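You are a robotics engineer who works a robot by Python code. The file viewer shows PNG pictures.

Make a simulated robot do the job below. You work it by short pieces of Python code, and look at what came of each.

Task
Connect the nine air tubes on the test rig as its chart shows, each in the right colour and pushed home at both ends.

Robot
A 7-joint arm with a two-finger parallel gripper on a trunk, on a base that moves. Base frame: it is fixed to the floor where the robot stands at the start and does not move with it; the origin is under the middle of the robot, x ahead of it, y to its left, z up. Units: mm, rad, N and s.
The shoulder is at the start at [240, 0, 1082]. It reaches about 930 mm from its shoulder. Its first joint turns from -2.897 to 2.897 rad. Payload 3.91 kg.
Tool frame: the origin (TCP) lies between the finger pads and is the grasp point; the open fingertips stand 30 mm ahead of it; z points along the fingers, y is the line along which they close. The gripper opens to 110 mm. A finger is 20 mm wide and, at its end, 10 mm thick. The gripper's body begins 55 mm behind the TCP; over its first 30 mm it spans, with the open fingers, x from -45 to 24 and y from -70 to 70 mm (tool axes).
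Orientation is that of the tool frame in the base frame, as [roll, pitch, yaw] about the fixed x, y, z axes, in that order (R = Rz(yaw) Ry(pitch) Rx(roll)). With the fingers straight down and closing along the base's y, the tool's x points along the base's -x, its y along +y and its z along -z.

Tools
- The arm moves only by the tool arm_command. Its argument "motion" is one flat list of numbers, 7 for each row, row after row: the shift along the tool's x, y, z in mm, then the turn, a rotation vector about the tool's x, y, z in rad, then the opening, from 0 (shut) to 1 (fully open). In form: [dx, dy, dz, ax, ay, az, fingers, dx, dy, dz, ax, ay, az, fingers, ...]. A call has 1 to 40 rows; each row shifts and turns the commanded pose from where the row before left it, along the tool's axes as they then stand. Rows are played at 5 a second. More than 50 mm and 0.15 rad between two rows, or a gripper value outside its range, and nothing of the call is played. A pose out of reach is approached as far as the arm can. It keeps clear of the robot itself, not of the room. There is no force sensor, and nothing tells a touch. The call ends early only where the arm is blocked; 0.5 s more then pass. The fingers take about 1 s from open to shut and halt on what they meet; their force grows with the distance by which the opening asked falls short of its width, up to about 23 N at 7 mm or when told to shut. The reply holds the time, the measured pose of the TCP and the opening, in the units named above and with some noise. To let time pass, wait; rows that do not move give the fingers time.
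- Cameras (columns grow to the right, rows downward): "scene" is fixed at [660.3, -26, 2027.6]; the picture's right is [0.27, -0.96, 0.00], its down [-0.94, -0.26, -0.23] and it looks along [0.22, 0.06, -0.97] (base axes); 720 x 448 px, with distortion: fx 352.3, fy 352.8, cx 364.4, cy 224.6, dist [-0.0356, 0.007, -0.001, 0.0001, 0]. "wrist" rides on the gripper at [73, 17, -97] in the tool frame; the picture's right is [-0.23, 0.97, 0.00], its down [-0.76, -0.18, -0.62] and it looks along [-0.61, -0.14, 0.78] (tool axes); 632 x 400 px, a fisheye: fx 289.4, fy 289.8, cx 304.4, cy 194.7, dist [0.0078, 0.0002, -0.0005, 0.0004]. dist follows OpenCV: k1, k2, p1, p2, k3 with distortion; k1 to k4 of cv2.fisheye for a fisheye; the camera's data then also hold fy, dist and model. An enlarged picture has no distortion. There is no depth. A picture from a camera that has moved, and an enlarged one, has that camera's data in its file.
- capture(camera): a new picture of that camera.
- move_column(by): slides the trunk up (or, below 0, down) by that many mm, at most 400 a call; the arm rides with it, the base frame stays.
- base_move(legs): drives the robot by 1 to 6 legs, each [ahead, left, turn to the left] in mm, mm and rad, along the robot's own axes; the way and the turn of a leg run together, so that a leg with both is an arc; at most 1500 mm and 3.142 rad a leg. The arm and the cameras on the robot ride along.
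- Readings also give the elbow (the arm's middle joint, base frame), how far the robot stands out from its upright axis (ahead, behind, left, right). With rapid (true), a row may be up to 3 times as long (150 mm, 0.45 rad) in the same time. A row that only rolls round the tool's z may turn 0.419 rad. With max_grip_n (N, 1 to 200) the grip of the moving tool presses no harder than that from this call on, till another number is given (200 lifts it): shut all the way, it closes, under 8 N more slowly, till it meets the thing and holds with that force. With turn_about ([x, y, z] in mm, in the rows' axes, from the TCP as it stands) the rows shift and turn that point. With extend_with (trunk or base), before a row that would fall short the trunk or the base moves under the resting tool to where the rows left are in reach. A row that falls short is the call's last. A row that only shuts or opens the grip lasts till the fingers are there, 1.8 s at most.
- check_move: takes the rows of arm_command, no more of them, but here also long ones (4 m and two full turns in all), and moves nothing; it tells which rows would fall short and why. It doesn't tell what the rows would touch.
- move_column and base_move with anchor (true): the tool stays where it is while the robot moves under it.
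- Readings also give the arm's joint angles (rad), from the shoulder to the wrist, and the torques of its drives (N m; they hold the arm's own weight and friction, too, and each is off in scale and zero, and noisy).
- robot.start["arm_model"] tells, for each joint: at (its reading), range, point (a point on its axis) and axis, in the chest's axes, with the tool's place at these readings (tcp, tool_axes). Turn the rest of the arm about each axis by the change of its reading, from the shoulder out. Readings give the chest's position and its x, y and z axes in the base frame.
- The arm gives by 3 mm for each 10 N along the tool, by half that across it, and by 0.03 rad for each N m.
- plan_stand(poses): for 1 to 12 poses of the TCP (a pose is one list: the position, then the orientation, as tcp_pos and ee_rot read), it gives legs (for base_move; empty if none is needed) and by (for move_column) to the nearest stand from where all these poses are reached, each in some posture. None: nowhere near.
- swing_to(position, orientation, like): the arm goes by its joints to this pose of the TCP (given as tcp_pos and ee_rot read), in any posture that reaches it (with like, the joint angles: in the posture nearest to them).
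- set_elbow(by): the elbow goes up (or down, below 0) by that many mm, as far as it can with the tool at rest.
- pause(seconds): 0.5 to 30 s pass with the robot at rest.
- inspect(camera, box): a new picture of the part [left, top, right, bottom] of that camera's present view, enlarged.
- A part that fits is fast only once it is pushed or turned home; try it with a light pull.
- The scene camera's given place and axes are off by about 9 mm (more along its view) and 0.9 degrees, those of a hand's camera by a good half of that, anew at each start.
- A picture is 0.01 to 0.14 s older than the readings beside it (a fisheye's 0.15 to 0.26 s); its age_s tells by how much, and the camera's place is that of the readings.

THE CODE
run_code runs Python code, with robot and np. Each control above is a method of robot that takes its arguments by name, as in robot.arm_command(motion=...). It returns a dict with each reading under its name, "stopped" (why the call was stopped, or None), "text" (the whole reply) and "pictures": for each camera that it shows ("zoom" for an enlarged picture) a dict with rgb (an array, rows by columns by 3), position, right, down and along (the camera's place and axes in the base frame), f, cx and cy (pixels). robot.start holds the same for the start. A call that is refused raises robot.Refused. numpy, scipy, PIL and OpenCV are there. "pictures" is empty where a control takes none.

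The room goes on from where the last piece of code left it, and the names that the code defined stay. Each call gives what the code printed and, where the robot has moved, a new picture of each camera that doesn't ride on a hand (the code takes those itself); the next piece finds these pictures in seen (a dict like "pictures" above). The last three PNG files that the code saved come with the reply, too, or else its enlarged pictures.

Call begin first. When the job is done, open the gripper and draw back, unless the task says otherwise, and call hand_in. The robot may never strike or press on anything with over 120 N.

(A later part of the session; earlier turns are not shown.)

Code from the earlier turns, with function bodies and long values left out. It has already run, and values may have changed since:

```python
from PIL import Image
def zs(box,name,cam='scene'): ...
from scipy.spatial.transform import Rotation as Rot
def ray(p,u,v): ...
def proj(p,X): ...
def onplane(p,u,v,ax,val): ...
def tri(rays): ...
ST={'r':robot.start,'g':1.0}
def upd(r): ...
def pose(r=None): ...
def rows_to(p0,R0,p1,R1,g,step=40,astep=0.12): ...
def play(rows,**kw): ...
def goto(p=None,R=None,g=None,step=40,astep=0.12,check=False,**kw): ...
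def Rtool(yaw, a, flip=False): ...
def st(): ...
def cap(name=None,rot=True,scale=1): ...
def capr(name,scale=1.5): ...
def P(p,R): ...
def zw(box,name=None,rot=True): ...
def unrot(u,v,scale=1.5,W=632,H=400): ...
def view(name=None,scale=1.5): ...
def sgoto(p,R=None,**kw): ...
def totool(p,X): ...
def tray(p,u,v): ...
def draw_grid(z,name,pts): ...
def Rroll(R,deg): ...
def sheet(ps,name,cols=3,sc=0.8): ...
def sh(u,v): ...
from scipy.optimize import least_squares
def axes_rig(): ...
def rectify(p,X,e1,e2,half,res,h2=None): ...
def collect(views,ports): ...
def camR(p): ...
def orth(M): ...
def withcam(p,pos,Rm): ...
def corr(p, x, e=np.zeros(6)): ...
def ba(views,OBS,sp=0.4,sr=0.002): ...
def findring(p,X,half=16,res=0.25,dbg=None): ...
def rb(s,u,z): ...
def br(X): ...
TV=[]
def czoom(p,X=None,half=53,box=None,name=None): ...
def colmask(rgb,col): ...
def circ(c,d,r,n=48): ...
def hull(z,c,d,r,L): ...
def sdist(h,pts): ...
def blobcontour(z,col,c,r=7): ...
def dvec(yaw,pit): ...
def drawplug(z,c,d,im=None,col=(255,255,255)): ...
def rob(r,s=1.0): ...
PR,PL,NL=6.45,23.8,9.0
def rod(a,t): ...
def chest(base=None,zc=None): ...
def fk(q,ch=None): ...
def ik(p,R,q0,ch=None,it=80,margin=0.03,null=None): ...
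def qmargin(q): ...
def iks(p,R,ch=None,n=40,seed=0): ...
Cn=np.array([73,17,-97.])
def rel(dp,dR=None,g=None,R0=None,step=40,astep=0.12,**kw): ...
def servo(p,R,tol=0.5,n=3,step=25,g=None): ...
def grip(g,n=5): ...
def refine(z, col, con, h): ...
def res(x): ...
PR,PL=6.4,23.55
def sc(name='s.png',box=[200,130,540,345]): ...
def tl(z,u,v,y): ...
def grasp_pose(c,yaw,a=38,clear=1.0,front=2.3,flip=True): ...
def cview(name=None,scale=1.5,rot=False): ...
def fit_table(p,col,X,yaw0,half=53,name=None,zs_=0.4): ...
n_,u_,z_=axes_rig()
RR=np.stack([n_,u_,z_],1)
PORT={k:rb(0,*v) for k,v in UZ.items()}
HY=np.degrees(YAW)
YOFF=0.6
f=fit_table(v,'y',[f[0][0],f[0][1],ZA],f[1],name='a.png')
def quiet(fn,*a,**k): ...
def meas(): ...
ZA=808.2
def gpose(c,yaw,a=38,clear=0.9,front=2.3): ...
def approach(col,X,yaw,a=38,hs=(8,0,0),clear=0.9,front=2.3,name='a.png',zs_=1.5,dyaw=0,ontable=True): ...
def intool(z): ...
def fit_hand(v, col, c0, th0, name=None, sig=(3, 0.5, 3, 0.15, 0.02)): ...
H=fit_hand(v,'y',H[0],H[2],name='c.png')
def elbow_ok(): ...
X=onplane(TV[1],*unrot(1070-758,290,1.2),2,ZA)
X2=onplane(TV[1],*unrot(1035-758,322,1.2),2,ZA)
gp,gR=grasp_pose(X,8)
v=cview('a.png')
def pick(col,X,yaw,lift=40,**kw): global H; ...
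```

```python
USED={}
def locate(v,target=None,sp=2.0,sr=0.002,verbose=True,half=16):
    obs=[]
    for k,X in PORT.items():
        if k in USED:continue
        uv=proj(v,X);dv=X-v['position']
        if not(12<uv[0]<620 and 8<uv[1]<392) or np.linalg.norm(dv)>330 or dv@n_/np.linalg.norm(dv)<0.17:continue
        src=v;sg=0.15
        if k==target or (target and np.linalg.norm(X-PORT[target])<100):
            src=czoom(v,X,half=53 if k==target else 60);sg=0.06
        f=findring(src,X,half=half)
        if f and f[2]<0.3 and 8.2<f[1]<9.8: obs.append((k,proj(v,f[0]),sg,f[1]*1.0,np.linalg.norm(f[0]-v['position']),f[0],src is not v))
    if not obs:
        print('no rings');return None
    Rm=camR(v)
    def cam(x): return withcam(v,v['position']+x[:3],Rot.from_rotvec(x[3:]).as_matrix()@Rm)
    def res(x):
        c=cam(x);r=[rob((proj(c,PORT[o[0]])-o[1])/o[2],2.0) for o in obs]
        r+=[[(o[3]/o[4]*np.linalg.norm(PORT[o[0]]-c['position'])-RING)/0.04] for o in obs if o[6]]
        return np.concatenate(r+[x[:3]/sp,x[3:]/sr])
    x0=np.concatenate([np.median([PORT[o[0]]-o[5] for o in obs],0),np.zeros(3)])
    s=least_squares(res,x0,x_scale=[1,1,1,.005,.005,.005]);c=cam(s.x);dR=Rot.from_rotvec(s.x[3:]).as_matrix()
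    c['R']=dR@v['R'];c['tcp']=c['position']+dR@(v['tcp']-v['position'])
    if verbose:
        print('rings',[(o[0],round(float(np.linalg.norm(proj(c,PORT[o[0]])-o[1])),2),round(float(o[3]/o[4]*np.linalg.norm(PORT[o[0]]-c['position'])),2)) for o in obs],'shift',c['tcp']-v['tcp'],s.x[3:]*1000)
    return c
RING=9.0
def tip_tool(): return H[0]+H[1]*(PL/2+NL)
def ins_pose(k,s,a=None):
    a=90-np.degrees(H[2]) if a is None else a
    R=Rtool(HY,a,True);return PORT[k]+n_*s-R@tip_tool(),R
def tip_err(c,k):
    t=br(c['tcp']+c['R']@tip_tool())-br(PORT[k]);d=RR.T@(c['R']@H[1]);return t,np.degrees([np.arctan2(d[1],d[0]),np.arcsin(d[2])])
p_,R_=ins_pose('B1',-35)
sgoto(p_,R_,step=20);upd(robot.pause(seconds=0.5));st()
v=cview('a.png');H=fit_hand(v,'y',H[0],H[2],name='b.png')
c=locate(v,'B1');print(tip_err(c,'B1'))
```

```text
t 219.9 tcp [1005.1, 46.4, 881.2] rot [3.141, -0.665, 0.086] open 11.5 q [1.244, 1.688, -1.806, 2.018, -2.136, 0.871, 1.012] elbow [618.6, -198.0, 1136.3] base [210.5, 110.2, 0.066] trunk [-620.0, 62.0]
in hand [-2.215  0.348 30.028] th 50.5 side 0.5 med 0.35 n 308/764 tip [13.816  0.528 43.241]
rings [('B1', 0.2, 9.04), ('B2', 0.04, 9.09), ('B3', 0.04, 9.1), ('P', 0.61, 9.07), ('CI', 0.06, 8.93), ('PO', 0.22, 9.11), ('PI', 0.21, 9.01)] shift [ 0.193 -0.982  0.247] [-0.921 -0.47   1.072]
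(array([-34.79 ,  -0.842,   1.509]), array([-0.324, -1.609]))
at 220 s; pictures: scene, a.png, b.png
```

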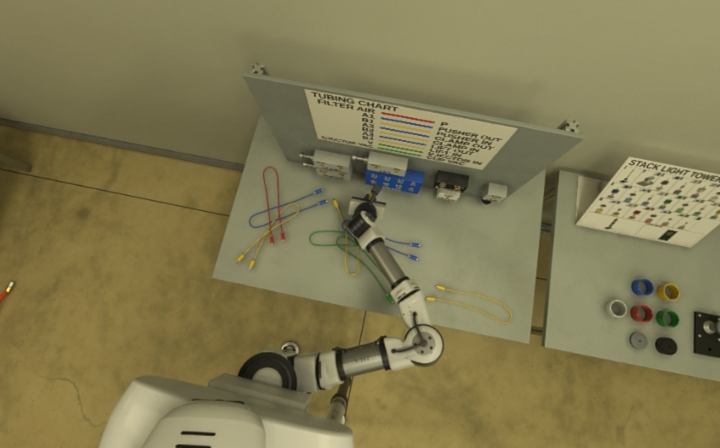

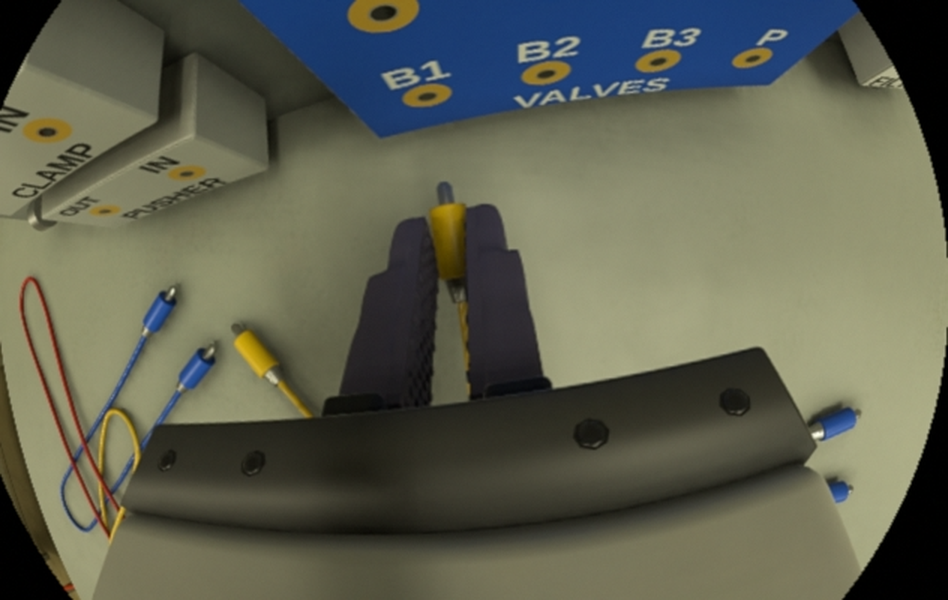

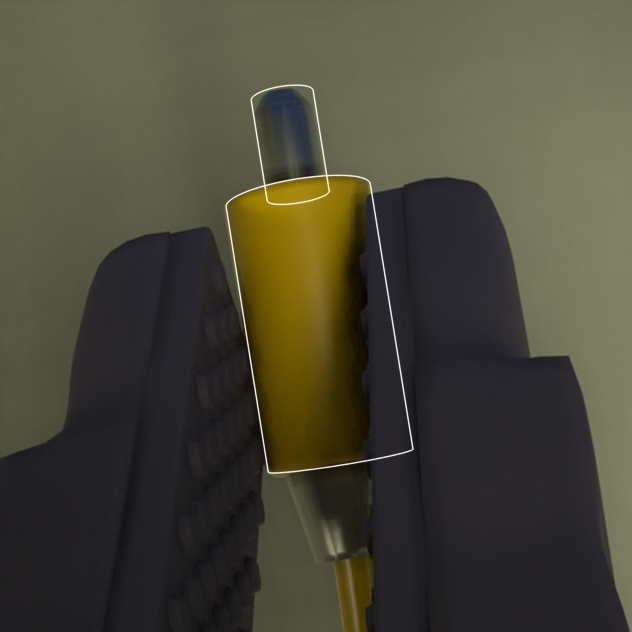

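```python
def sethand(Hs):
    c=np.mean([h[0] for h in Hs],0);th=np.mean([h[2] for h in Hs]);sd=np.mean([h[1][1] for h in Hs])
    return c,np.array([np.sin(th),sd,np.cos(th)])/np.hypot(1,sd),th
pre=ST['pre'];thp=np.arctan2(pre[1][0],pre[1][2])
H=sethand([H,(np.array([pre[0][0],0.45,pre[0][2]]),H[1],thp),(np.array([pre[0][0],0.45,pre[0][2]]),H[1],thp)]);print(H,tip_tool())
def align(k,s,tol=0.45,n=5,name='a.png',stol=1.2,sp=2.0):
    for i in range(n+1):
        v=cview();c=locate(v,k,verbose=False,sp=sp)
        if c is None:return None
        t,an=tip_err(c,k);print('tip',t,'ang',an)
        e=np.array([s,0,0])-t
        if (np.hypot(e[1],e[2])<tol and abs(e[0])<stol and np.abs(an).max()<2.0) or i==n:break
        if np.abs(an).max()>1.5:
            p_,R_=ins_pose(k,s);r=rel(p_-c['tcp'],R_@c['R'].T,R0=c['R'],step=10)
        else:
            r=rel(RR@(e*(0.8 if np.linalg.norm(e)<2 else 1)),R0=c['R'],step=10)
        upd(robot.pause(seconds=0.5))
        if r.get('stopped'):return None
    if name: czoom(c,PORT[k]-n_*10,name=name)
    ST['c']=c
    return c
c=align('B1',-15,tol=1,stol=2)
c=align('B1',-4);st()
```

```text
(array([-1.967,  0.416, 29.718]), array([0.789, 0.009, 0.614]), np.float64(0.9092345212559803)) [14.425  0.596 42.481]
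tip [-34.715  -0.875   2.413] ang [-0.378  0.082]
tip [-16.371  -1.107   0.265] ang [-0.374  0.07 ]
tip [-15.21    0.074  -0.776] ang [-0.367  0.082]
tip [-15.21    0.073  -0.777] ang [-0.368  0.081]
tip [-3.875 -0.2    0.851] ang [-0.342  0.092]
tip [-3.937 -0.202 -0.271] ang [-0.332  0.059]
t 224.7 tcp [1035.6, 49.6, 877.7] rot [3.14, -0.663, 0.086] open 11.5 q [1.173, 1.67, -1.805, 1.913, -2.105, 0.859, 0.969] elbow [639.1, -182.9, 1130.8] base [210.5, 110.2, 0.066] trunk [-620.0, 62.0]
at 225 s; pictures: scene, a.png
```

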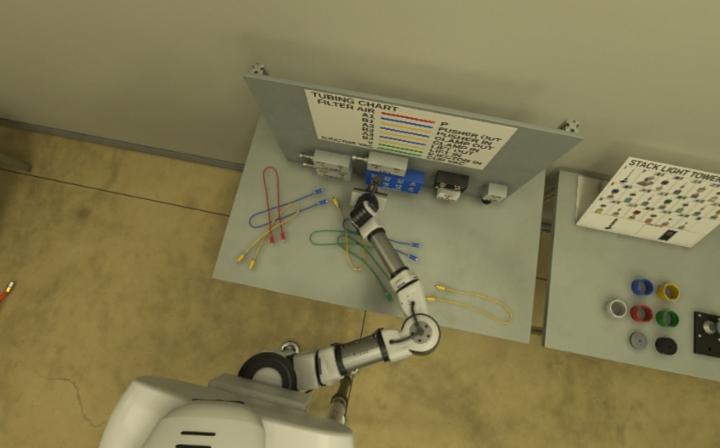

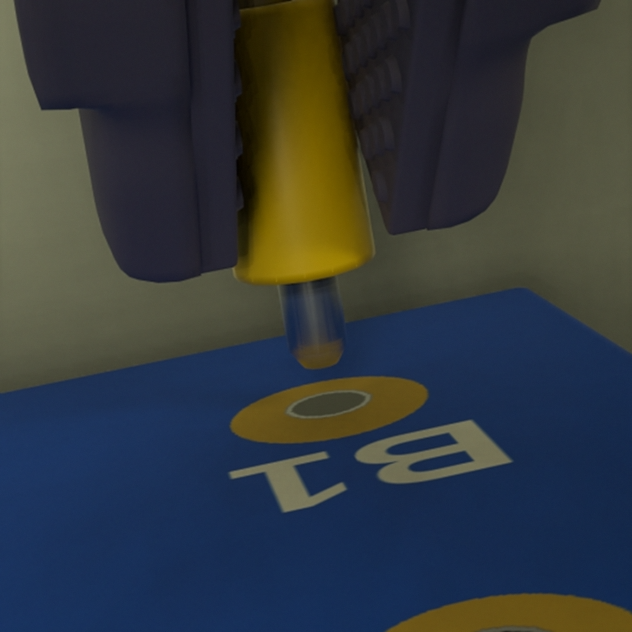

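```python
def czoom(p,X=None,half=53,box=None,name=None):
    raw=p['raw']
    if box is None:
        u,v=proj(p,X);u=np.clip(u,half,632-half);v=np.clip(v,half,400-half);box=[u-half,v-half,u+half,v+half]
    z=zw(box,name,rot=False)
    M=camR(p)@orth(camR(raw)).T
    q=withcam(z,p['position'],M@orth(camR(z)));q['tcp'],q['R']=p['tcp'],p['R'];return q
USED['B1']='y'
shots=[];cmd=-3.9
for d in (5.5,3.5,3,2):
    rel(n_*d,R0=c['R'],step=2);cmd+=d;upd(robot.pause(seconds=0.5))
    v=cview();c=locate(v,'B1',verbose=False);t,an=tip_err(c,'B1');print('cmd %.1f'%cmd,'tip',t,an,ST['r']['joint torques'])
    shots.append(czoom(c,PORT['B1']-n_*10)['rgb'][100:550,100:550])
    if cmd-t[0]>3.5:break
Image.fromarray(np.hstack(shots)).save('a.png')
```

```text
cmd 1.6 tip [ 0.151 -0.163  0.028] [-0.324  0.162] [-1.2, 15.18, 8.34, -0.16, -0.67, -0.14, -0.12]
cmd 5.1 tip [ 2.249 -0.158  0.005] [-0.491 -0.177] [-2.75, 15.83, 9.56, -0.78, -1.0, -0.79, -0.13]
cmd 8.1 tip [ 3.913 -0.16  -0.021] [-0.55 -0.41] [-3.99, 16.01, 10.71, -1.34, -1.42, -1.34, -0.16]
at 228 s; pictures: scene, a.png
```

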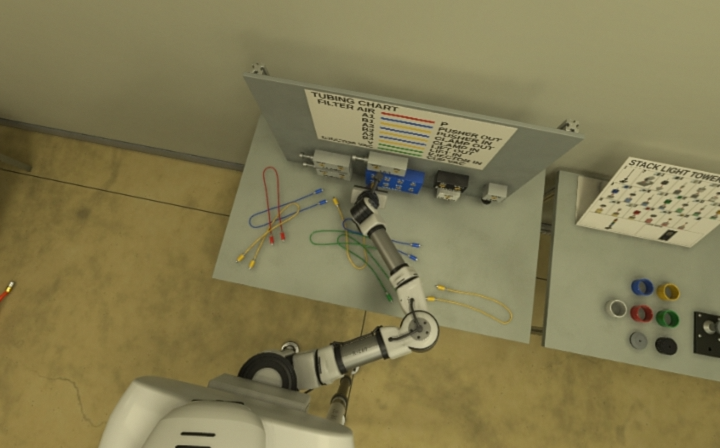

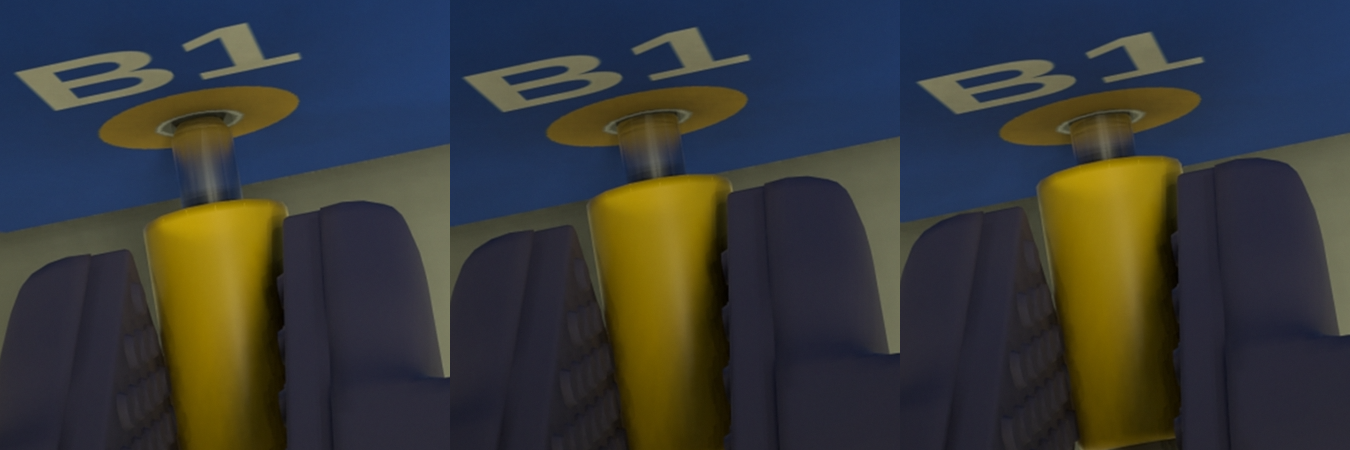

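```python
def force(tau0,pt=None):
    q=np.array(ST['r']['joint angles']);pp,Rr,pts,axs=fk(q);pt=pp+Rr@tip_tool() if pt is None else pt
    J=np.cross(axs,pt-pts)/1000;w=np.array([.5,.5,.6,.8,2,2,2])
    F=np.linalg.lstsq(J*w[:,None],(np.array(ST['r']['joint torques'])-tau0)*w,rcond=None)[0];return RR.T@F
tau0=np.array([-1.2, 15.18, 8.34, -0.16, -0.67, -0.14, -0.12]);print(force(tau0))
shots=[]
for d in (2.5,2.5,2.5,2.5):
    rel(n_*d,R0=c['R'],step=2);cmd+=d;upd(robot.pause(seconds=0.5))
    v=cview();c=locate(v,'B1',verbose=False);t,an=tip_err(c,'B1');F=force(tau0);print('cmd %.1f'%cmd,'tip',t,an,'F',F)
    shots.append(czoom(c,PORT['B1']-n_*10)['rgb'][100:550,100:550])
    if cmd-t[0]>8 or t[0]>8.7:break
Image.fromarray(np.hstack(shots)).save('a.png')
```

```text
[8.135 1.805 0.206]
cmd 10.6 tip [ 5.191 -0.153  0.005] [-0.501 -0.599] F [11.908  0.95   0.392]
cmd 13.1 tip [ 8.641 -0.178 -0.038] [-0.528 -0.455] F [9.248 1.185 0.355]
cmd 15.6 tip [ 9.107 -0.317 -0.172] [-0.418 -0.65 ] F [14.662  0.573  0.164]
at 231 s; pictures: scene, a.png
```

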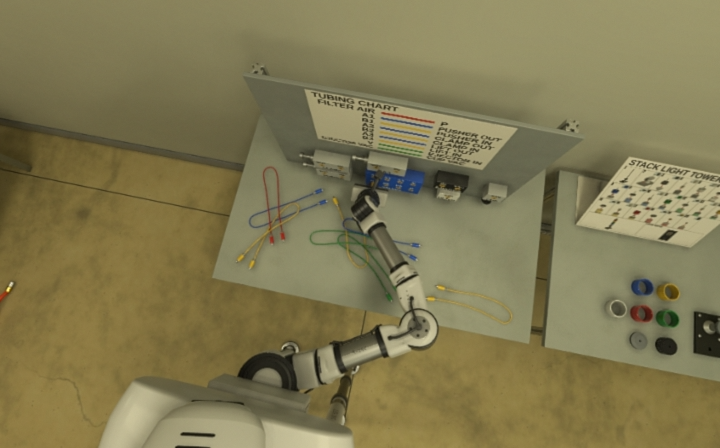

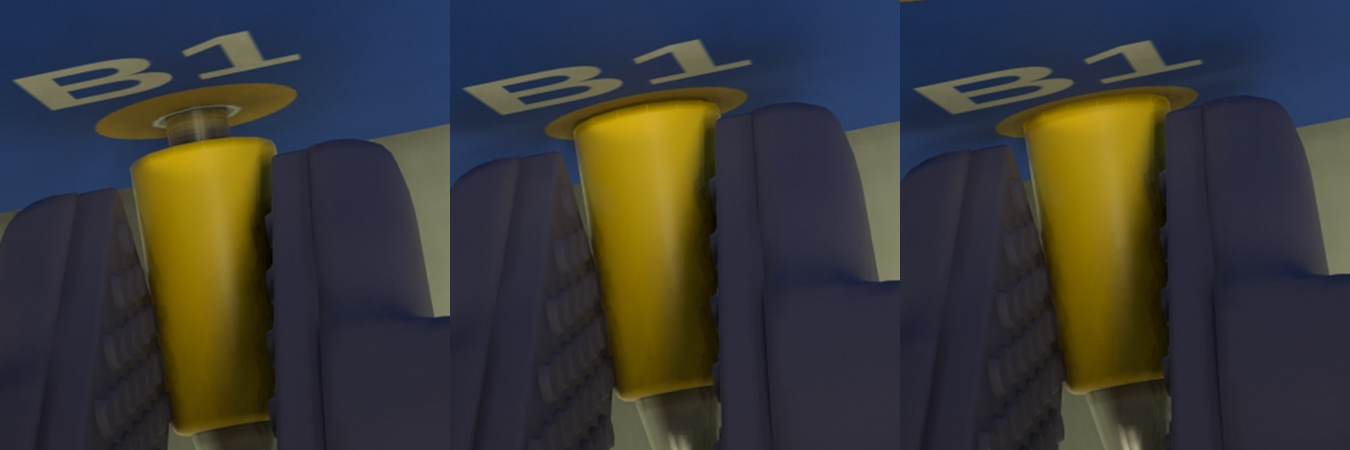

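```python
for d in (-6,-3,3):
    rel(n_*d,R0=c['R'],step=2);cmd+=d;upd(robot.pause(seconds=0.5))
    v=cview();c=locate(v,'B1',verbose=False);t,an=tip_err(c,'B1');F=force(tau0);print('cmd %.1f'%cmd,'tip',t,an,'F',F)
grip(0.22,3)
rel(-n_*12+[0,0,16],R0=c['R'],step=8);upd(robot.pause(seconds=0.5))
v=cview();c=locate(v,'B1',verbose=False)
def checkplug(c,k,col,name=None):
    X=PORT[k]-n_*(PL/2+0.2)
    return fit_table(c,col,X,HY,name=name,zs_=0.2)
ff=checkplug(c,'B1','y','a.png');print(br(ff[0])-br(PORT['B1']))
rel(-n_*50+[0,0,50],R0=c['R'],step=20);upd(robot.pause(seconds=0.5))
v=cview('b.png');sc('c.png')
```

```text
cmd 9.6 tip [ 9.064 -0.197 -0.053] [-0.413  0.233] F [-1.329  0.851 -1.229]
cmd 6.6 tip [ 9.081 -0.209 -0.046] [-0.439  0.49 ] F [-6.95   1.544  0.126]
cmd 9.6 tip [ 9.067 -0.188 -0.047] [-0.436  0.068] F [0.445 1.241 1.212]
opening 23.8
plug [1066.793   51.938  856.308] yaw 4.2 pitch 3.9 med 0.23 n 317/640
[-10.754  -0.117  -0.001]
at 239 s; pictures: scene, a.png, b.png, c.png
```

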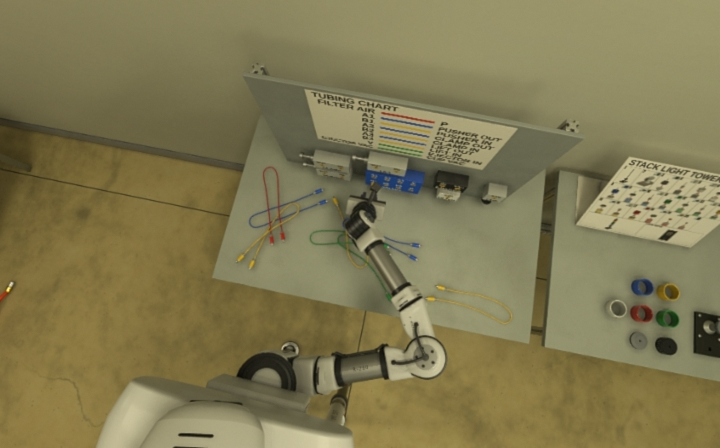

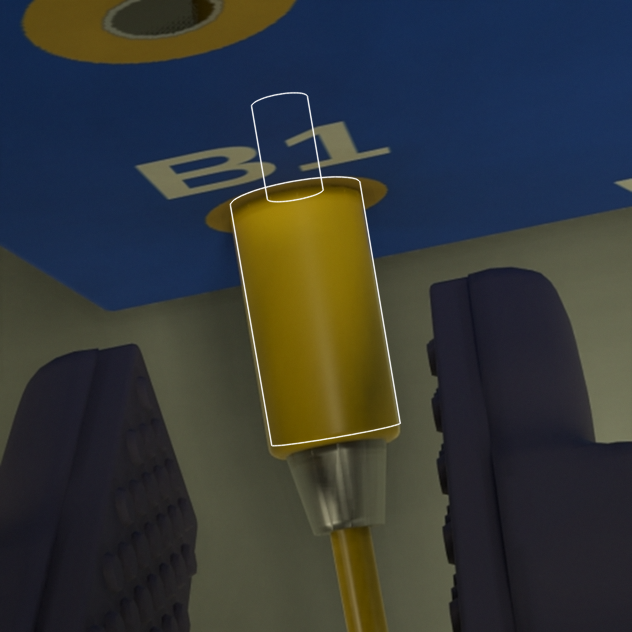

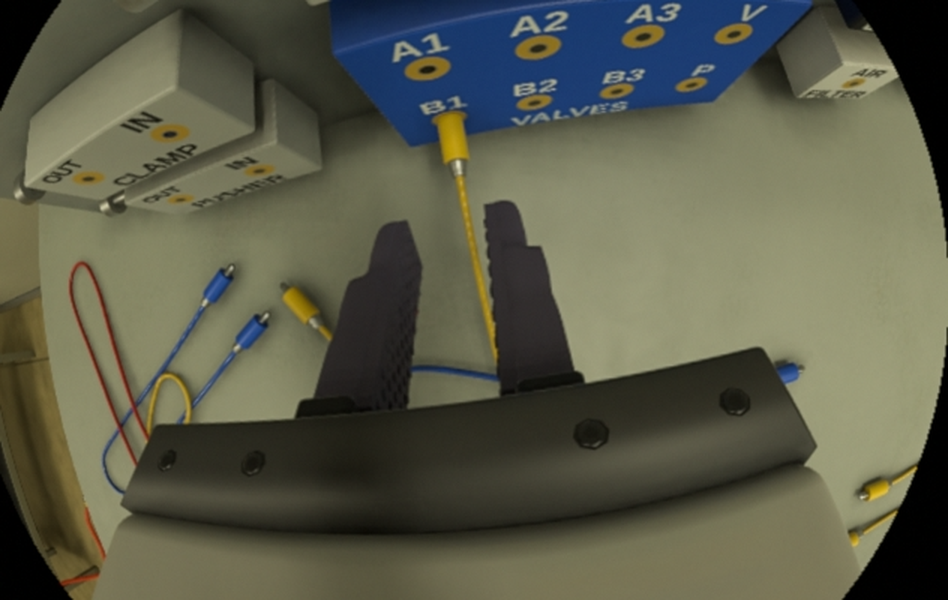

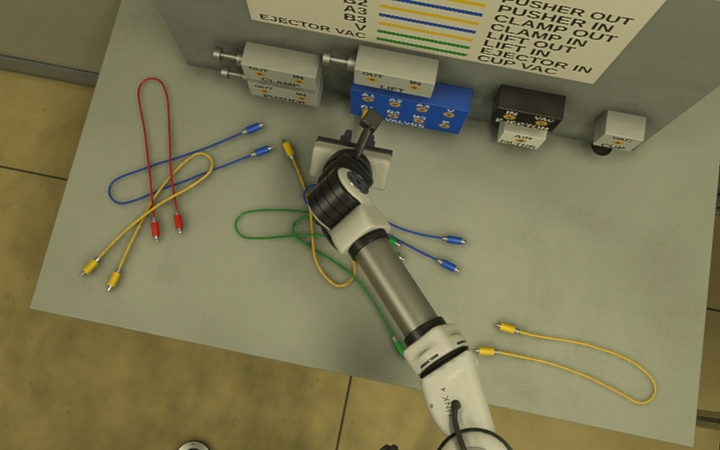

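```python
LOG=[]
def pick(col,X,yaw,lift=40,**kw):
    global H
    ff=approach(col,X,yaw,**kw)
    if ff is None: return None
    pre=ST['pre'];thp=np.arctan2(pre[1][0],pre[1][2])
    print('pre',pre[0],'th %.1f'%np.degrees(thp),'tip',pre[0]+pre[1]*(PL/2+NL))
    r=grip(0,3)
    if not 9.5<r['opening']<13.5:
        print('ODD OPENING');cview('b.png');return None
    rel([0,0,lift],step=15);upd(robot.pause(seconds=0.5))
    v=cview();h=fit_hand(v,col,pre[0],thp,name='b.png')
    hp=(np.array([pre[0][0],0.45,pre[0][2]]),np.array([np.sin(thp),0.005,np.cos(thp)]),thp)
    ST['hs']=[hp,hp];H=hp
    merge(h)
    return H
def htip(h): return h[0]+h[1]*(PL/2+NL)
def merge(h):
    global H
    if h is None:return
    if np.linalg.norm(htip(h)-htip(H))>2.0 or abs(h[2]-H[2])>0.08:
        print('SLIPPED? using the in-hand fit');ST['hs']=[h]
    else: ST['hs'].append(h)
    H=sethand(ST['hs']);print('H tip',tip_tool(),'th %.1f'%np.degrees(H[2]))
def standoff(k,col,s=-35,step=20,astep=0.1,**kw):
    p_,R_=ins_pose(k,s)
    if sgoto(p_,R_,step=step,astep=astep) is None:return None
    upd(robot.pause(seconds=0.5));st();elbow_ok()
    v=cview('a.png');merge(fit_hand(v,col,H[0],H[2],name='b.png'))
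    c=locate(v,k,**kw)
    if c: print(tip_err(c,k))
    return c
def insert(k,col,sp=2.0):
    c=align(k,-15,tol=1.2,stol=3,n=2,name=None,sp=sp)
    if c is None:return False
    c=align(k,-4,name=None,sp=sp)
    if c is None:return False
    t,an=tip_err(c,k)
    if np.hypot(t[1],t[2])>1.0: print('not aligned');return False
    shots=[czoom(c,PORT[k]-n_*10)['rgb'][100:550,100:550]]
    tau0=np.array(ST['r']['joint torques']);cmd=t[0];R0=c['R'];USED[k]=col
    f0=fk(np.array(ST['r']['joint angles']));t0=t.copy()
    def state():
        upd(robot.pause(seconds=0.5));v=cview();c2=locate(v,k,verbose=False,sp=sp)
        f1=fk(np.array(ST['r']['joint angles']));tf=t0+RR.T@(f1[0]+f1[1]@tip_tool()-f0[0]-f0[1]@tip_tool())
        t=tip_err(c2,k)[0] if c2 else tf
        F=force(tau0);print('cmd %.1f'%cmd,'tip',t,'(joints',tf,') F',F)
        return (c2 or v),t,F
    home=False
    for goal in (5.5,11,15,17.5,20):
        rel(n_*(goal-cmd),R0=R0,step=2);cmd=goal
        c,t,F=state()
        if goal==5.5:
            shots.append(czoom(c,PORT[k]-n_*10)['rgb'][100:550,100:550])
            if t[0]<1.2:break
        if goal>=15 and t[0]>8.3: home=True;break
        if cmd-t[0]>11:break
    shots.append(czoom(c,PORT[k]-n_*10)['rgb'][100:550,100:550])
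    if not home:
        print('NOT HOME');rel(n_*(-5-cmd),R0=R0,step=3);USED.pop(k);Image.fromarray(np.hstack(shots)).save('a.png');return False
    th=t[0];rel(n_*(th-2.8-cmd),R0=R0,step=3);cmd=th-2.8
    c,t,F=state();shots.append(czoom(c,PORT[k]-n_*10)['rgb'][100:550,100:550])
    held=(F[0]<-2.5 and t[0]>th-1.0);print('HELD' if held else 'PULL TEST DOUBTFUL')
    rel(n_*3.0,R0=R0,step=3);ST['R0']=R0
    Image.fromarray(np.hstack(shots)).save('a.png');LOG.append((k,col,round(float(th),2),round(float(F[0]),1),held))
    return held
def release(k,back=(45,45)):
    R0=ST['R0'];grip(0.22,3)
    rel(-n_*12+[0,0,16],R0=R0,step=8);upd(robot.pause(seconds=0.5))
    v=cview();czoom(v,PORT[k]-n_*14,name='b.png')
    rel(-n_*back[0]+[0,0,back[1]],R0=R0,step=20);upd(robot.pause(seconds=0.5))
    return cview('c.png')
def px(v,u,w,z=None,scale=1.5): return onplane(v,(u+.5)/scale-.5,(w+.5)/scale-.5,2,ZA if z is None else z)
def pxplug(v,a,b,**k):
    A,B=px(v,*a,**k),px(v,*b,**k);return A,np.degrees(np.arctan2(*(B-A)[[1,0]]))
def hover(X,yaw,h=35,g=0.27,a=38):
    gp,gR=grasp_pose(X,yaw,a);r=sgoto(gp+[0,0,h],gR,g=g);upd(robot.pause(seconds=0.5));st();elbow_ok();return r
X,yaw=pxplug(v,(299,305),(281,284));print(X,yaw)
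hover(X,yaw)
pick('y',X,yaw)
```

```text
[988.445 169.348 808.2  ] 40.16009185589651
t 241.6 tcp [971.9, 160.3, 868.8] rot [-3.142, -0.663, 0.701] open 29.5 q [1.155, 1.655, -1.841, 2.04, -1.862, 0.658, 0.386] elbow [644.9, -181.7, 1130.6] base [210.5, 110.2, 0.066] trunk [-625.0, 58.0]
plug [989.054 167.513 808.414] yaw 40.1 pitch -0.3 med 0.14 n 140/376
plug [989.04  168.355 808.776] yaw 41.3 pitch 1.4 med 0.21 n 536/782
plug [988.043 167.714 808.385] yaw 41.1 pitch 1.7 med 0.14 n 532/676
plug [988.533 167.022 808.698] yaw 41.3 pitch 1.2 med 0.16 n 576/761
left [ 0.007  0.628 -1.092] ang 0.005
pre [-1.947  0.162 30.575] th 53.2 tip [14.689  0.259 43.018]
opening 11.3
in hand [-2.196  0.382 31.192] th 51.9 side 0.1 med 0.18 n 267/752 tip [14.157  0.434 44.004]
H tip [14.513  0.514 43.348] th 52.8
at 248 s; pictures: scene, a.png, b.png
```

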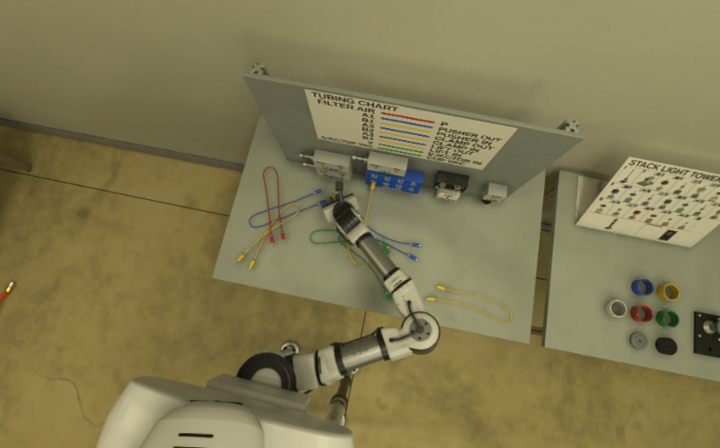

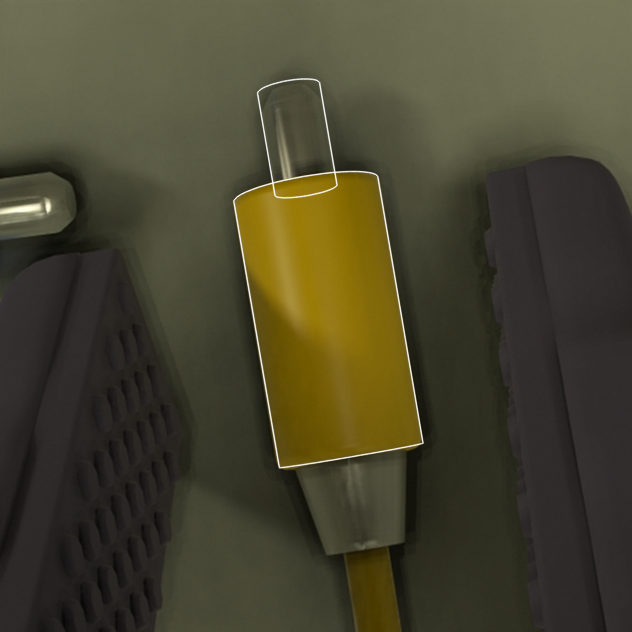

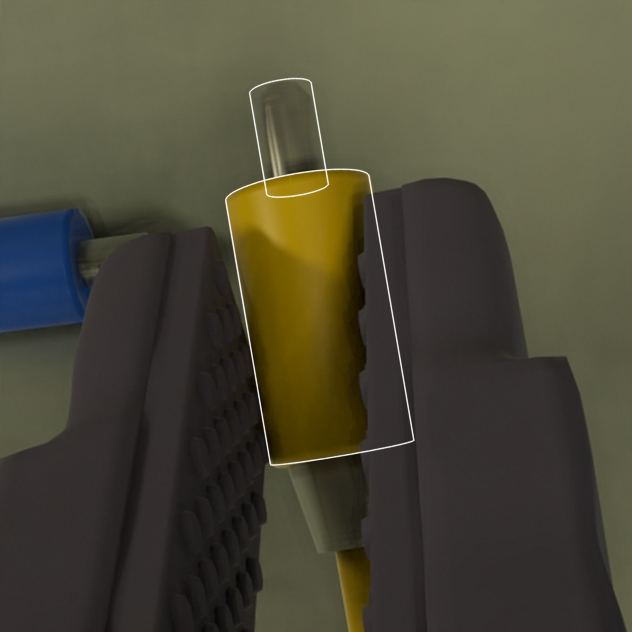

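```python
c=standoff('PI','y')
if c and insert('PI','y'):
    v=release('PI')
```

```text
t 250.4 tcp [996.3, 157.4, 884.2] rot [3.139, -0.655, 0.086] open 11.3 q [1.028, 1.59, -1.759, 2.07, -2.269, 1.105, 1.227] elbow [678.7, -155.6, 1114.4] base [210.5, 110.2, 0.066] trunk [-625.0, 58.0]
in hand [-2.264  0.415 31.237] th 51.9 side 0.4 med 0.16 n 318/745 tip [14.078  0.557 44.064]
H tip [14.404  0.524 43.527] th 52.6
rings [('B2', 0.27, 8.96), ('CO', 0.01, 9.03), ('PO', 0.04, 9.04), ('PI', 0.15, 9.07)] shift [1.015 0.395 0.576] [ 1.089 -1.129 -1.994]
(array([-34.028,  -0.093,   2.429]), array([-0.285,  0.098]))
tip [-34.029  -0.091   2.425] ang [-0.288  0.097]
tip [-14.506  -0.411   0.372] ang [-0.172  0.057]
tip [-14.507  -0.411   0.372] ang [-0.172  0.058]
tip [-4.253  0.392 -0.829] ang [-0.171  0.032]
tip [-3.151 -0.381  0.126] ang [-0.181  0.034]
cmd 5.5 tip [ 2.892 -0.146  0.284] (joints [ 3.252 -1.482  0.637] ) F [ 6.27   1.333 -0.31 ]
cmd 11.0 tip [ 6.709 -0.14   0.263] (joints [ 6.967 -1.661  0.704] ) F [ 9.833  1.349 -0.233]
cmd 15.0 tip [ 8.679 -0.139  0.218] (joints [ 9.999 -0.742  0.031] ) F [13.511  1.444  0.064]
cmd 5.9 tip [ 8.734 -0.161  0.335] (joints [ 9.758 -1.464  0.748] ) F [-7.11  -0.745 -1.31 ]
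HELD
opening 24.5
at 265 s; pictures: scene, a.png, b.png, c.png
```

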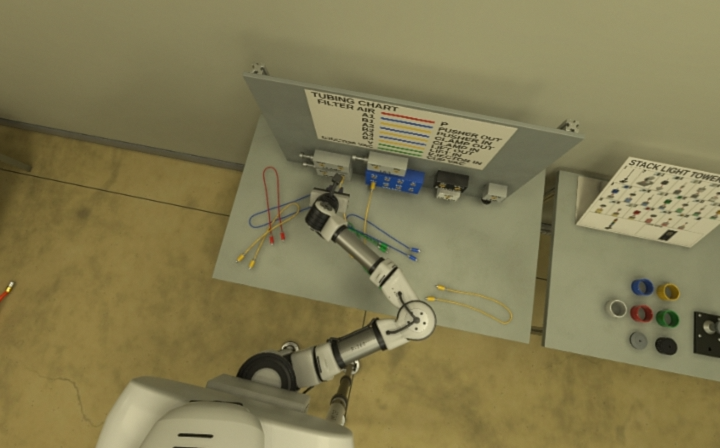

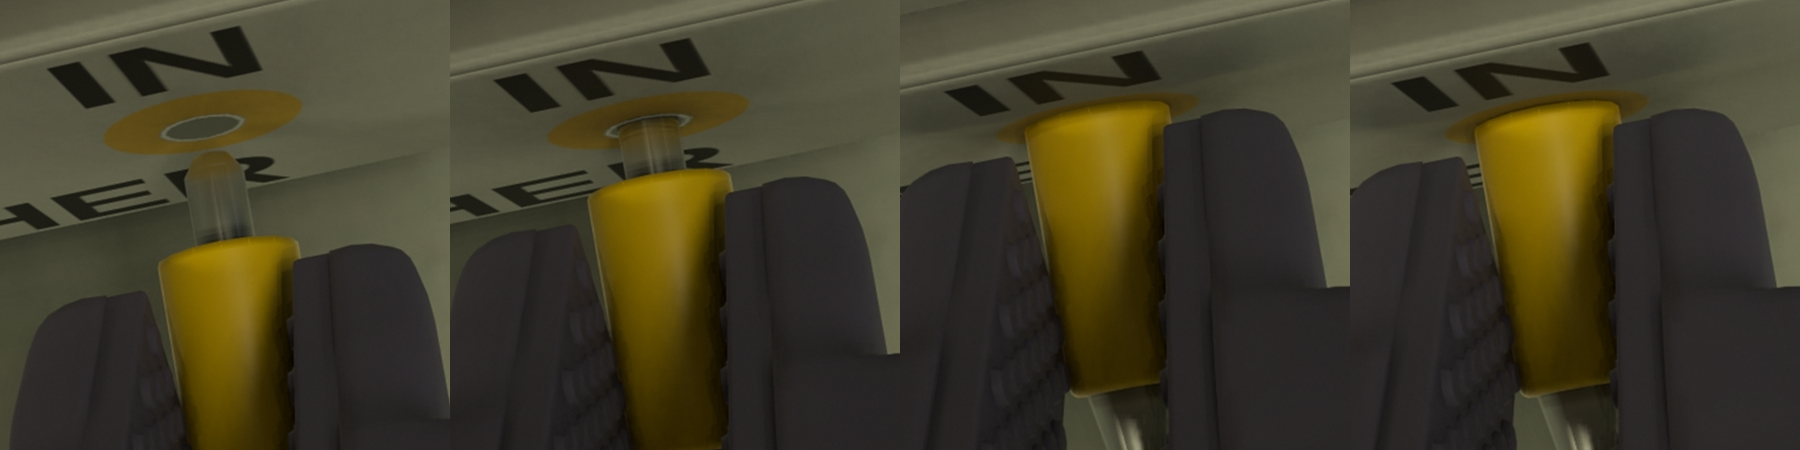

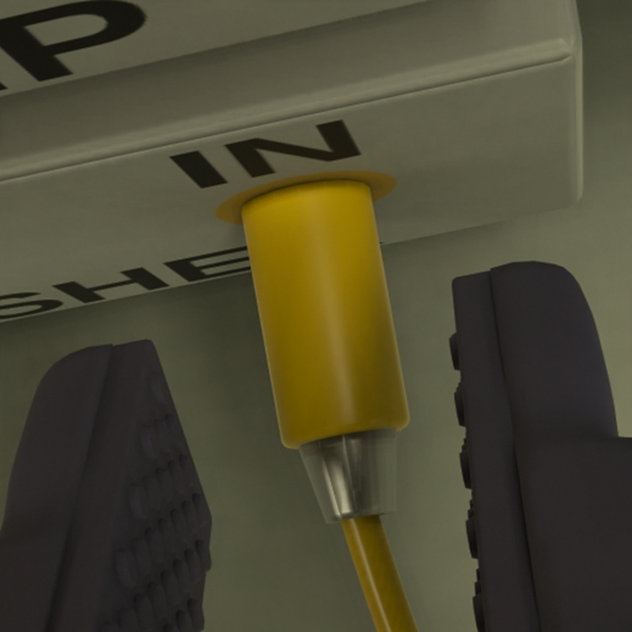

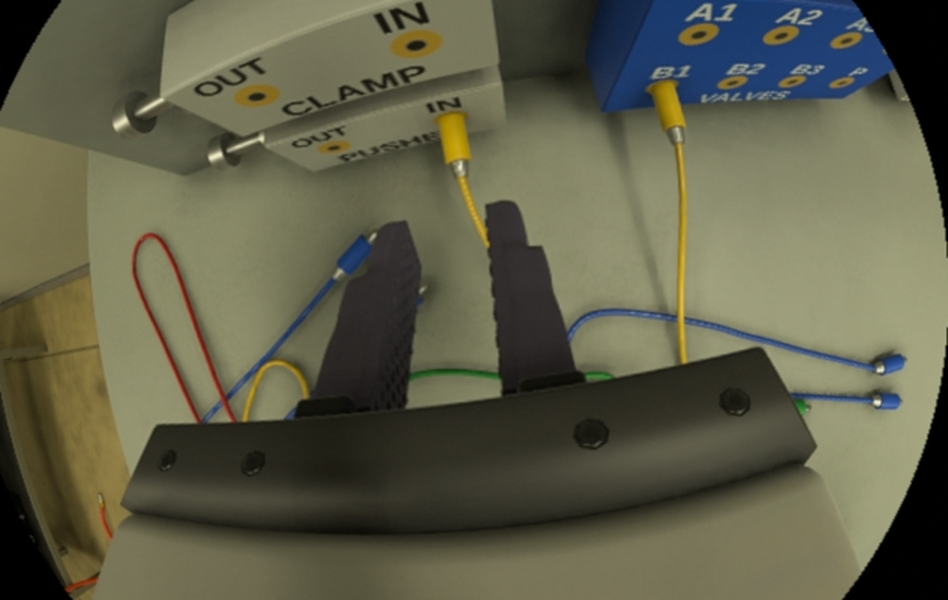

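```python
X,yaw=pxplug(v,(356,255),(375,234));print(X,yaw)
hover(X,yaw);v=cview('c.png')
pick('b',X,yaw)
```

```text
[1008.244  237.704  808.2  ] -49.56944216745825
t 267.9 tcp [996.6, 251.9, 866.9] rot [3.134, -0.664, -0.864] open 29.5 q [0.466, 1.536, -1.751, 1.716, -2.168, 1.791, 2.171] elbow [794.5, 16.0, 1093.1] base [210.5, 110.2, 0.066] trunk [-625.0, 57.0]
plug [1007.31   238.697  809.204] yaw -50.1 pitch 0.1 med 0.32 n 628/658
plug [1008.185  238.638  809.055] yaw -50.2 pitch 0.3 med 0.25 n 728/775
plug [1006.806  238.643  809.543] yaw -50.3 pitch 0.4 med 0.35 n 772/811
plug [1007.39   238.09   808.978] yaw -50.2 pitch 0.7 med 0.26 n 766/818
left [-0.599 -0.109  0.568] ang 0.013
pre [-1.466  1.161 28.825] th 52.8 tip [15.079  1.399 41.386]
opening 11.3
in hand [-1.878  0.391 29.435] th 51.8 side 0.6 med 0.33 n 294/779 tip [14.44   0.611 42.29 ]
H tip [14.868  0.573 41.689] th 52.5
at 275 s; pictures: scene, c.png, a.png, b.png
```

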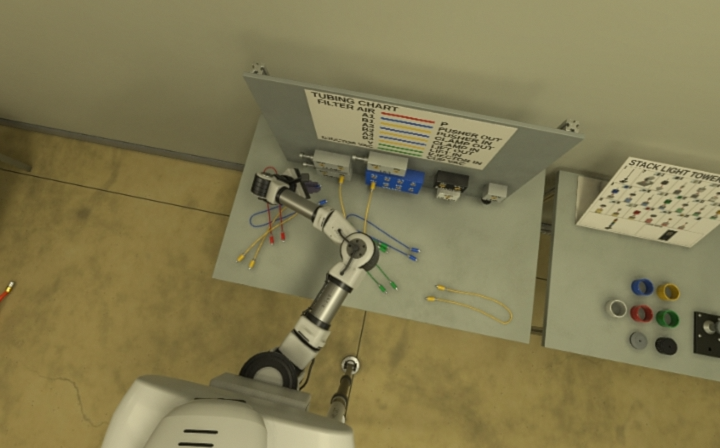

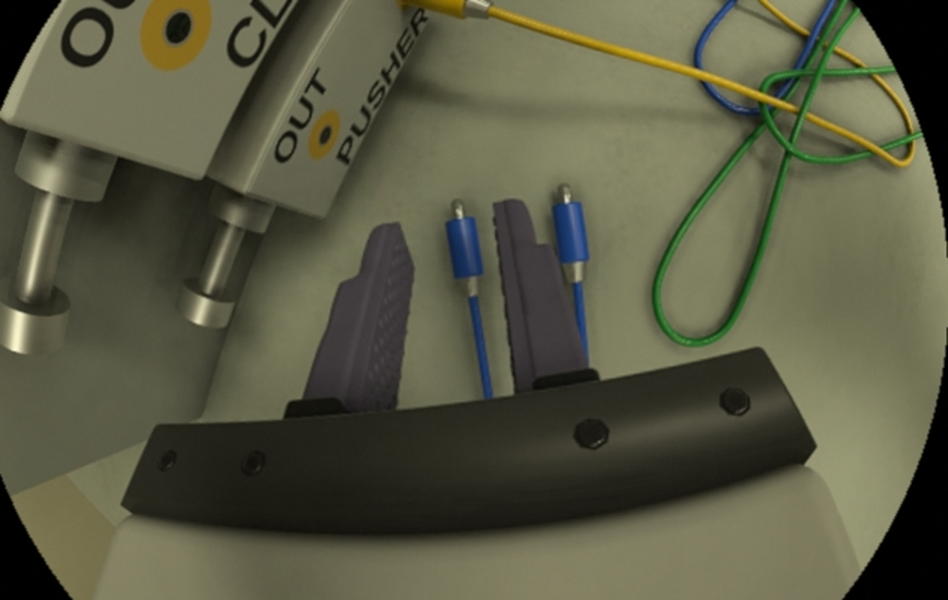

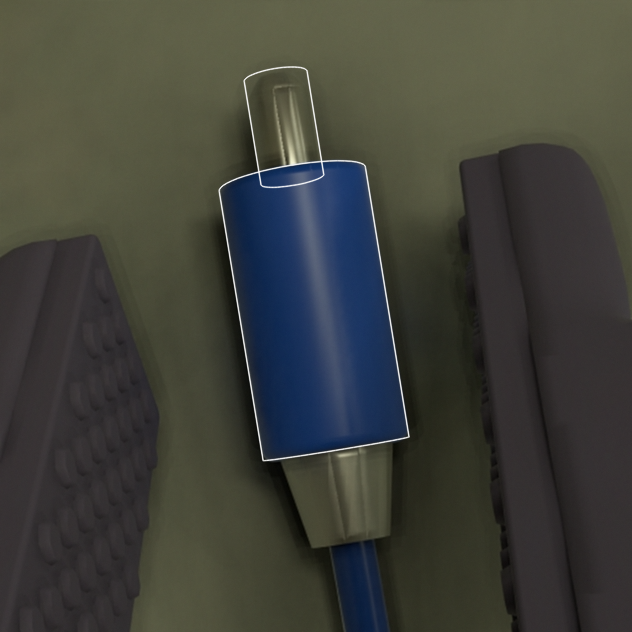

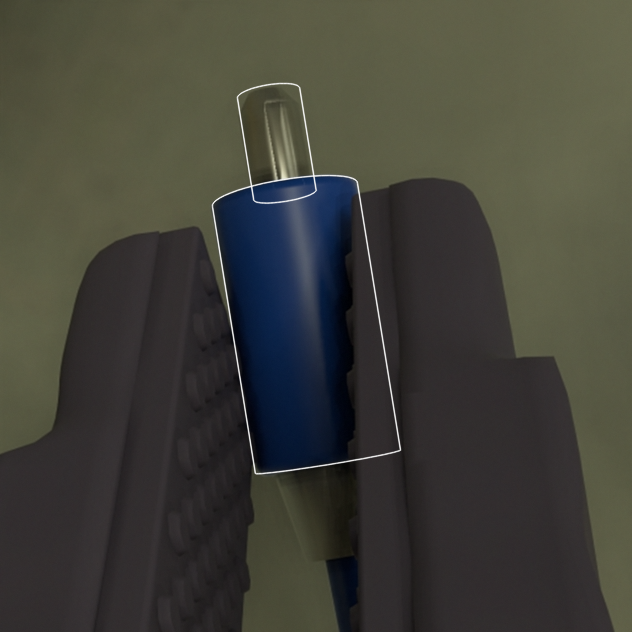

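```python
KS={'y':1.0,'b':1.005,'g':1.002,'r':1.002}
def setcol(col):
    global PR,PL
    PR,PL=6.4*KS[col],23.55*KS[col]
rayd=(H[0]-Cn)/np.linalg.norm(H[0]-Cn)
ST['hs']=[(h[0]+rayd*0.7*np.array([1,0,1]),h[1],h[2]) for h in ST['hs']];H=sethand(ST['hs']);setcol('b')
c=standoff('PO','b')
if c and insert('PO','b'):
    v=release('PO')
```

```text
t 277.6 tcp [990.1, 222.4, 880.2] rot [3.137, -0.66, 0.083] open 11.3 q [0.852, 1.716, -1.803, 2.066, -2.234, 1.119, 1.426] elbow [724.8, -107.8, 1138.6] base [210.5, 110.2, 0.066] trunk [-610.0, 72.0]
in hand [-2.339  0.321 30.152] th 51.6 side 0.6 med 0.24 n 303/776 tip [13.985  0.535 43.095]
H tip [14.417  0.564 42.516] th 52.2
rings [('PO', 0.0, 9.0)] shift [-0.175  1.149  0.128] [0.166 0.016 0.083]
(array([-33.697,  -0.55 ,   0.439]), array([-0.662,  0.042]))
tip [-33.778  -0.574   0.531] ang [-0.668  0.036]
tip [-15.83    0.231   0.314] ang [-0.762 -0.136]
tip [-15.834   0.228   0.322] ang [-0.762 -0.135]
tip [-3.949 -0.079  0.864] ang [-0.663  0.113]
tip [-4.166  0.78  -0.257] ang [-0.683  0.072]
tip [-4.177  0.81  -0.231] ang [-0.68   0.073]
tip [-3.812 -0.074 -0.734] ang [-0.707 -0.035]
tip [-3.996  0.007  0.739] ang [-0.687  0.062]
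cmd 5.5 tip [ 3.161 -0.172  0.577] (joints [ 3.305 -0.376  0.155] ) F [ 7.46   1.336 -0.197]
cmd 11.0 tip [ 7.256 -0.264  0.467] (joints [ 7.068 -0.087 -0.251] ) F [10.201 -0.933 -0.068]
cmd 15.0 tip [ 8.74  -0.321  0.252] (joints [ 8.841 -0.314  0.45 ] ) F [15.487 -0.046 -0.048]
cmd 5.9 tip [ 8.692 -0.194  0.457] (joints [8.06  1.462 1.261] ) F [-7.743 -2.19   1.242]
HELD
opening 24.3
at 295 s; pictures: scene, a.png, b.png, c.png
```

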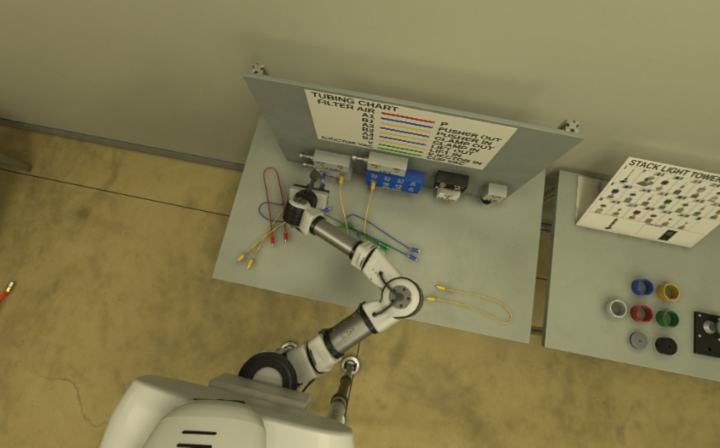

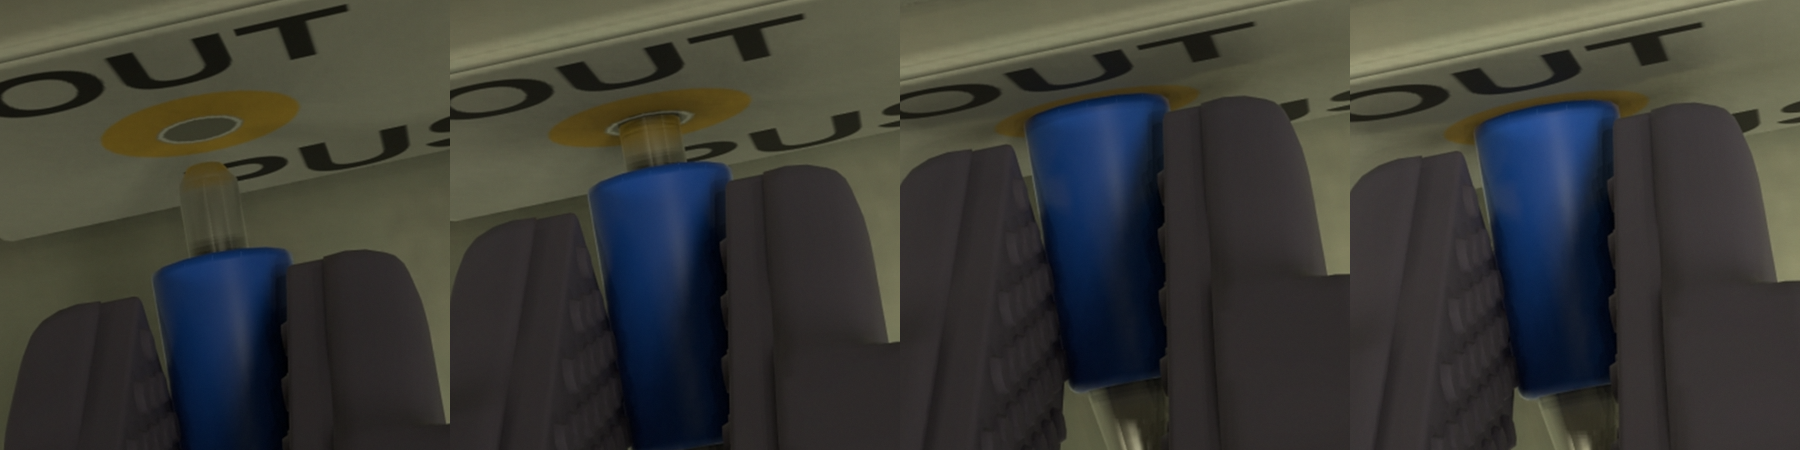

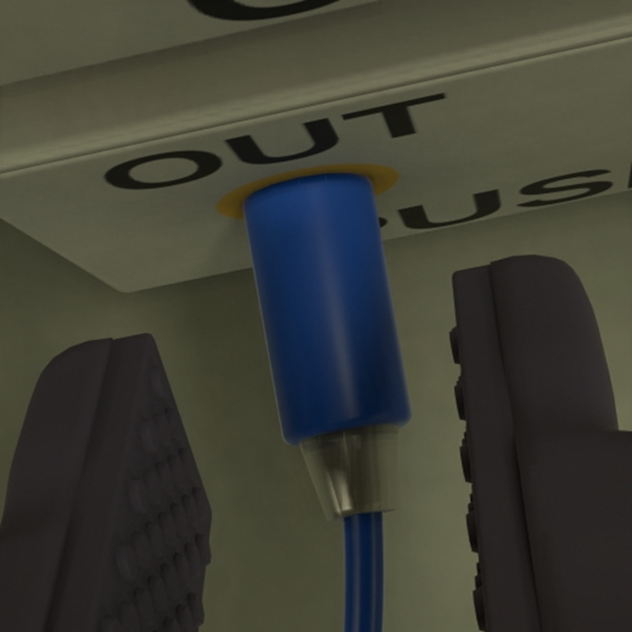

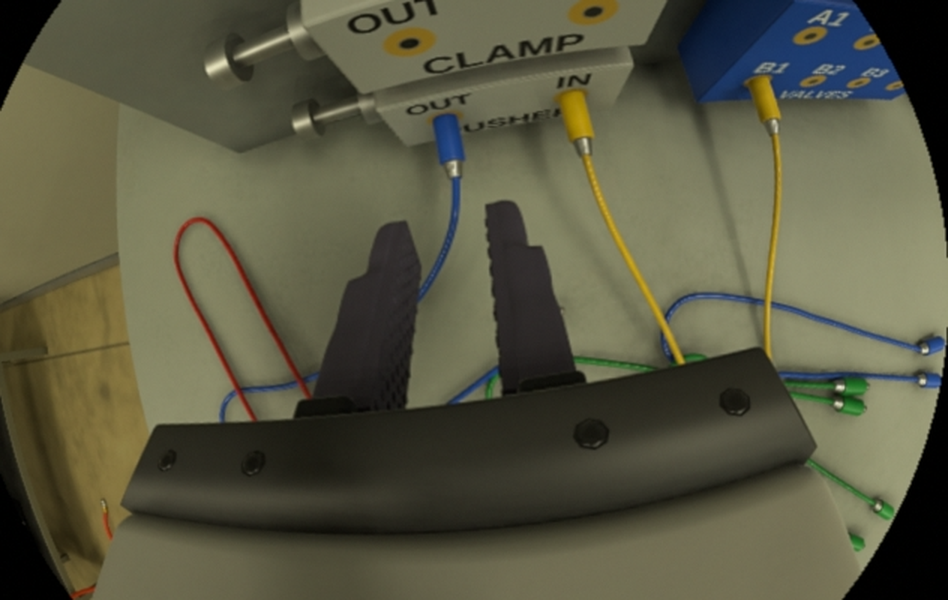

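```python
KS['b']=1.0025;setcol('b')
def look(x,y,z=960,yaw=0,a=35,name='a.png',g=0.27):
    r=sgoto([x,y,z],Rtool(yaw,a,True),g=g);upd(robot.pause(seconds=0.5));st();elbow_ok();return cview(name)
v=look(880,220,950,-10)
```

```text
t 296.8 tcp [879.6, 220.0, 950.8] rot [-3.141, -0.612, -0.171] open 29.4 q [0.894, 1.831, -1.616, 2.367, -2.028, 1.461, 1.789] elbow [710.3, -112.5, 1188.5] base [210.5, 110.2, 0.066] trunk [-617.0, 66.0]
at 297 s; pictures: scene, a.png
```

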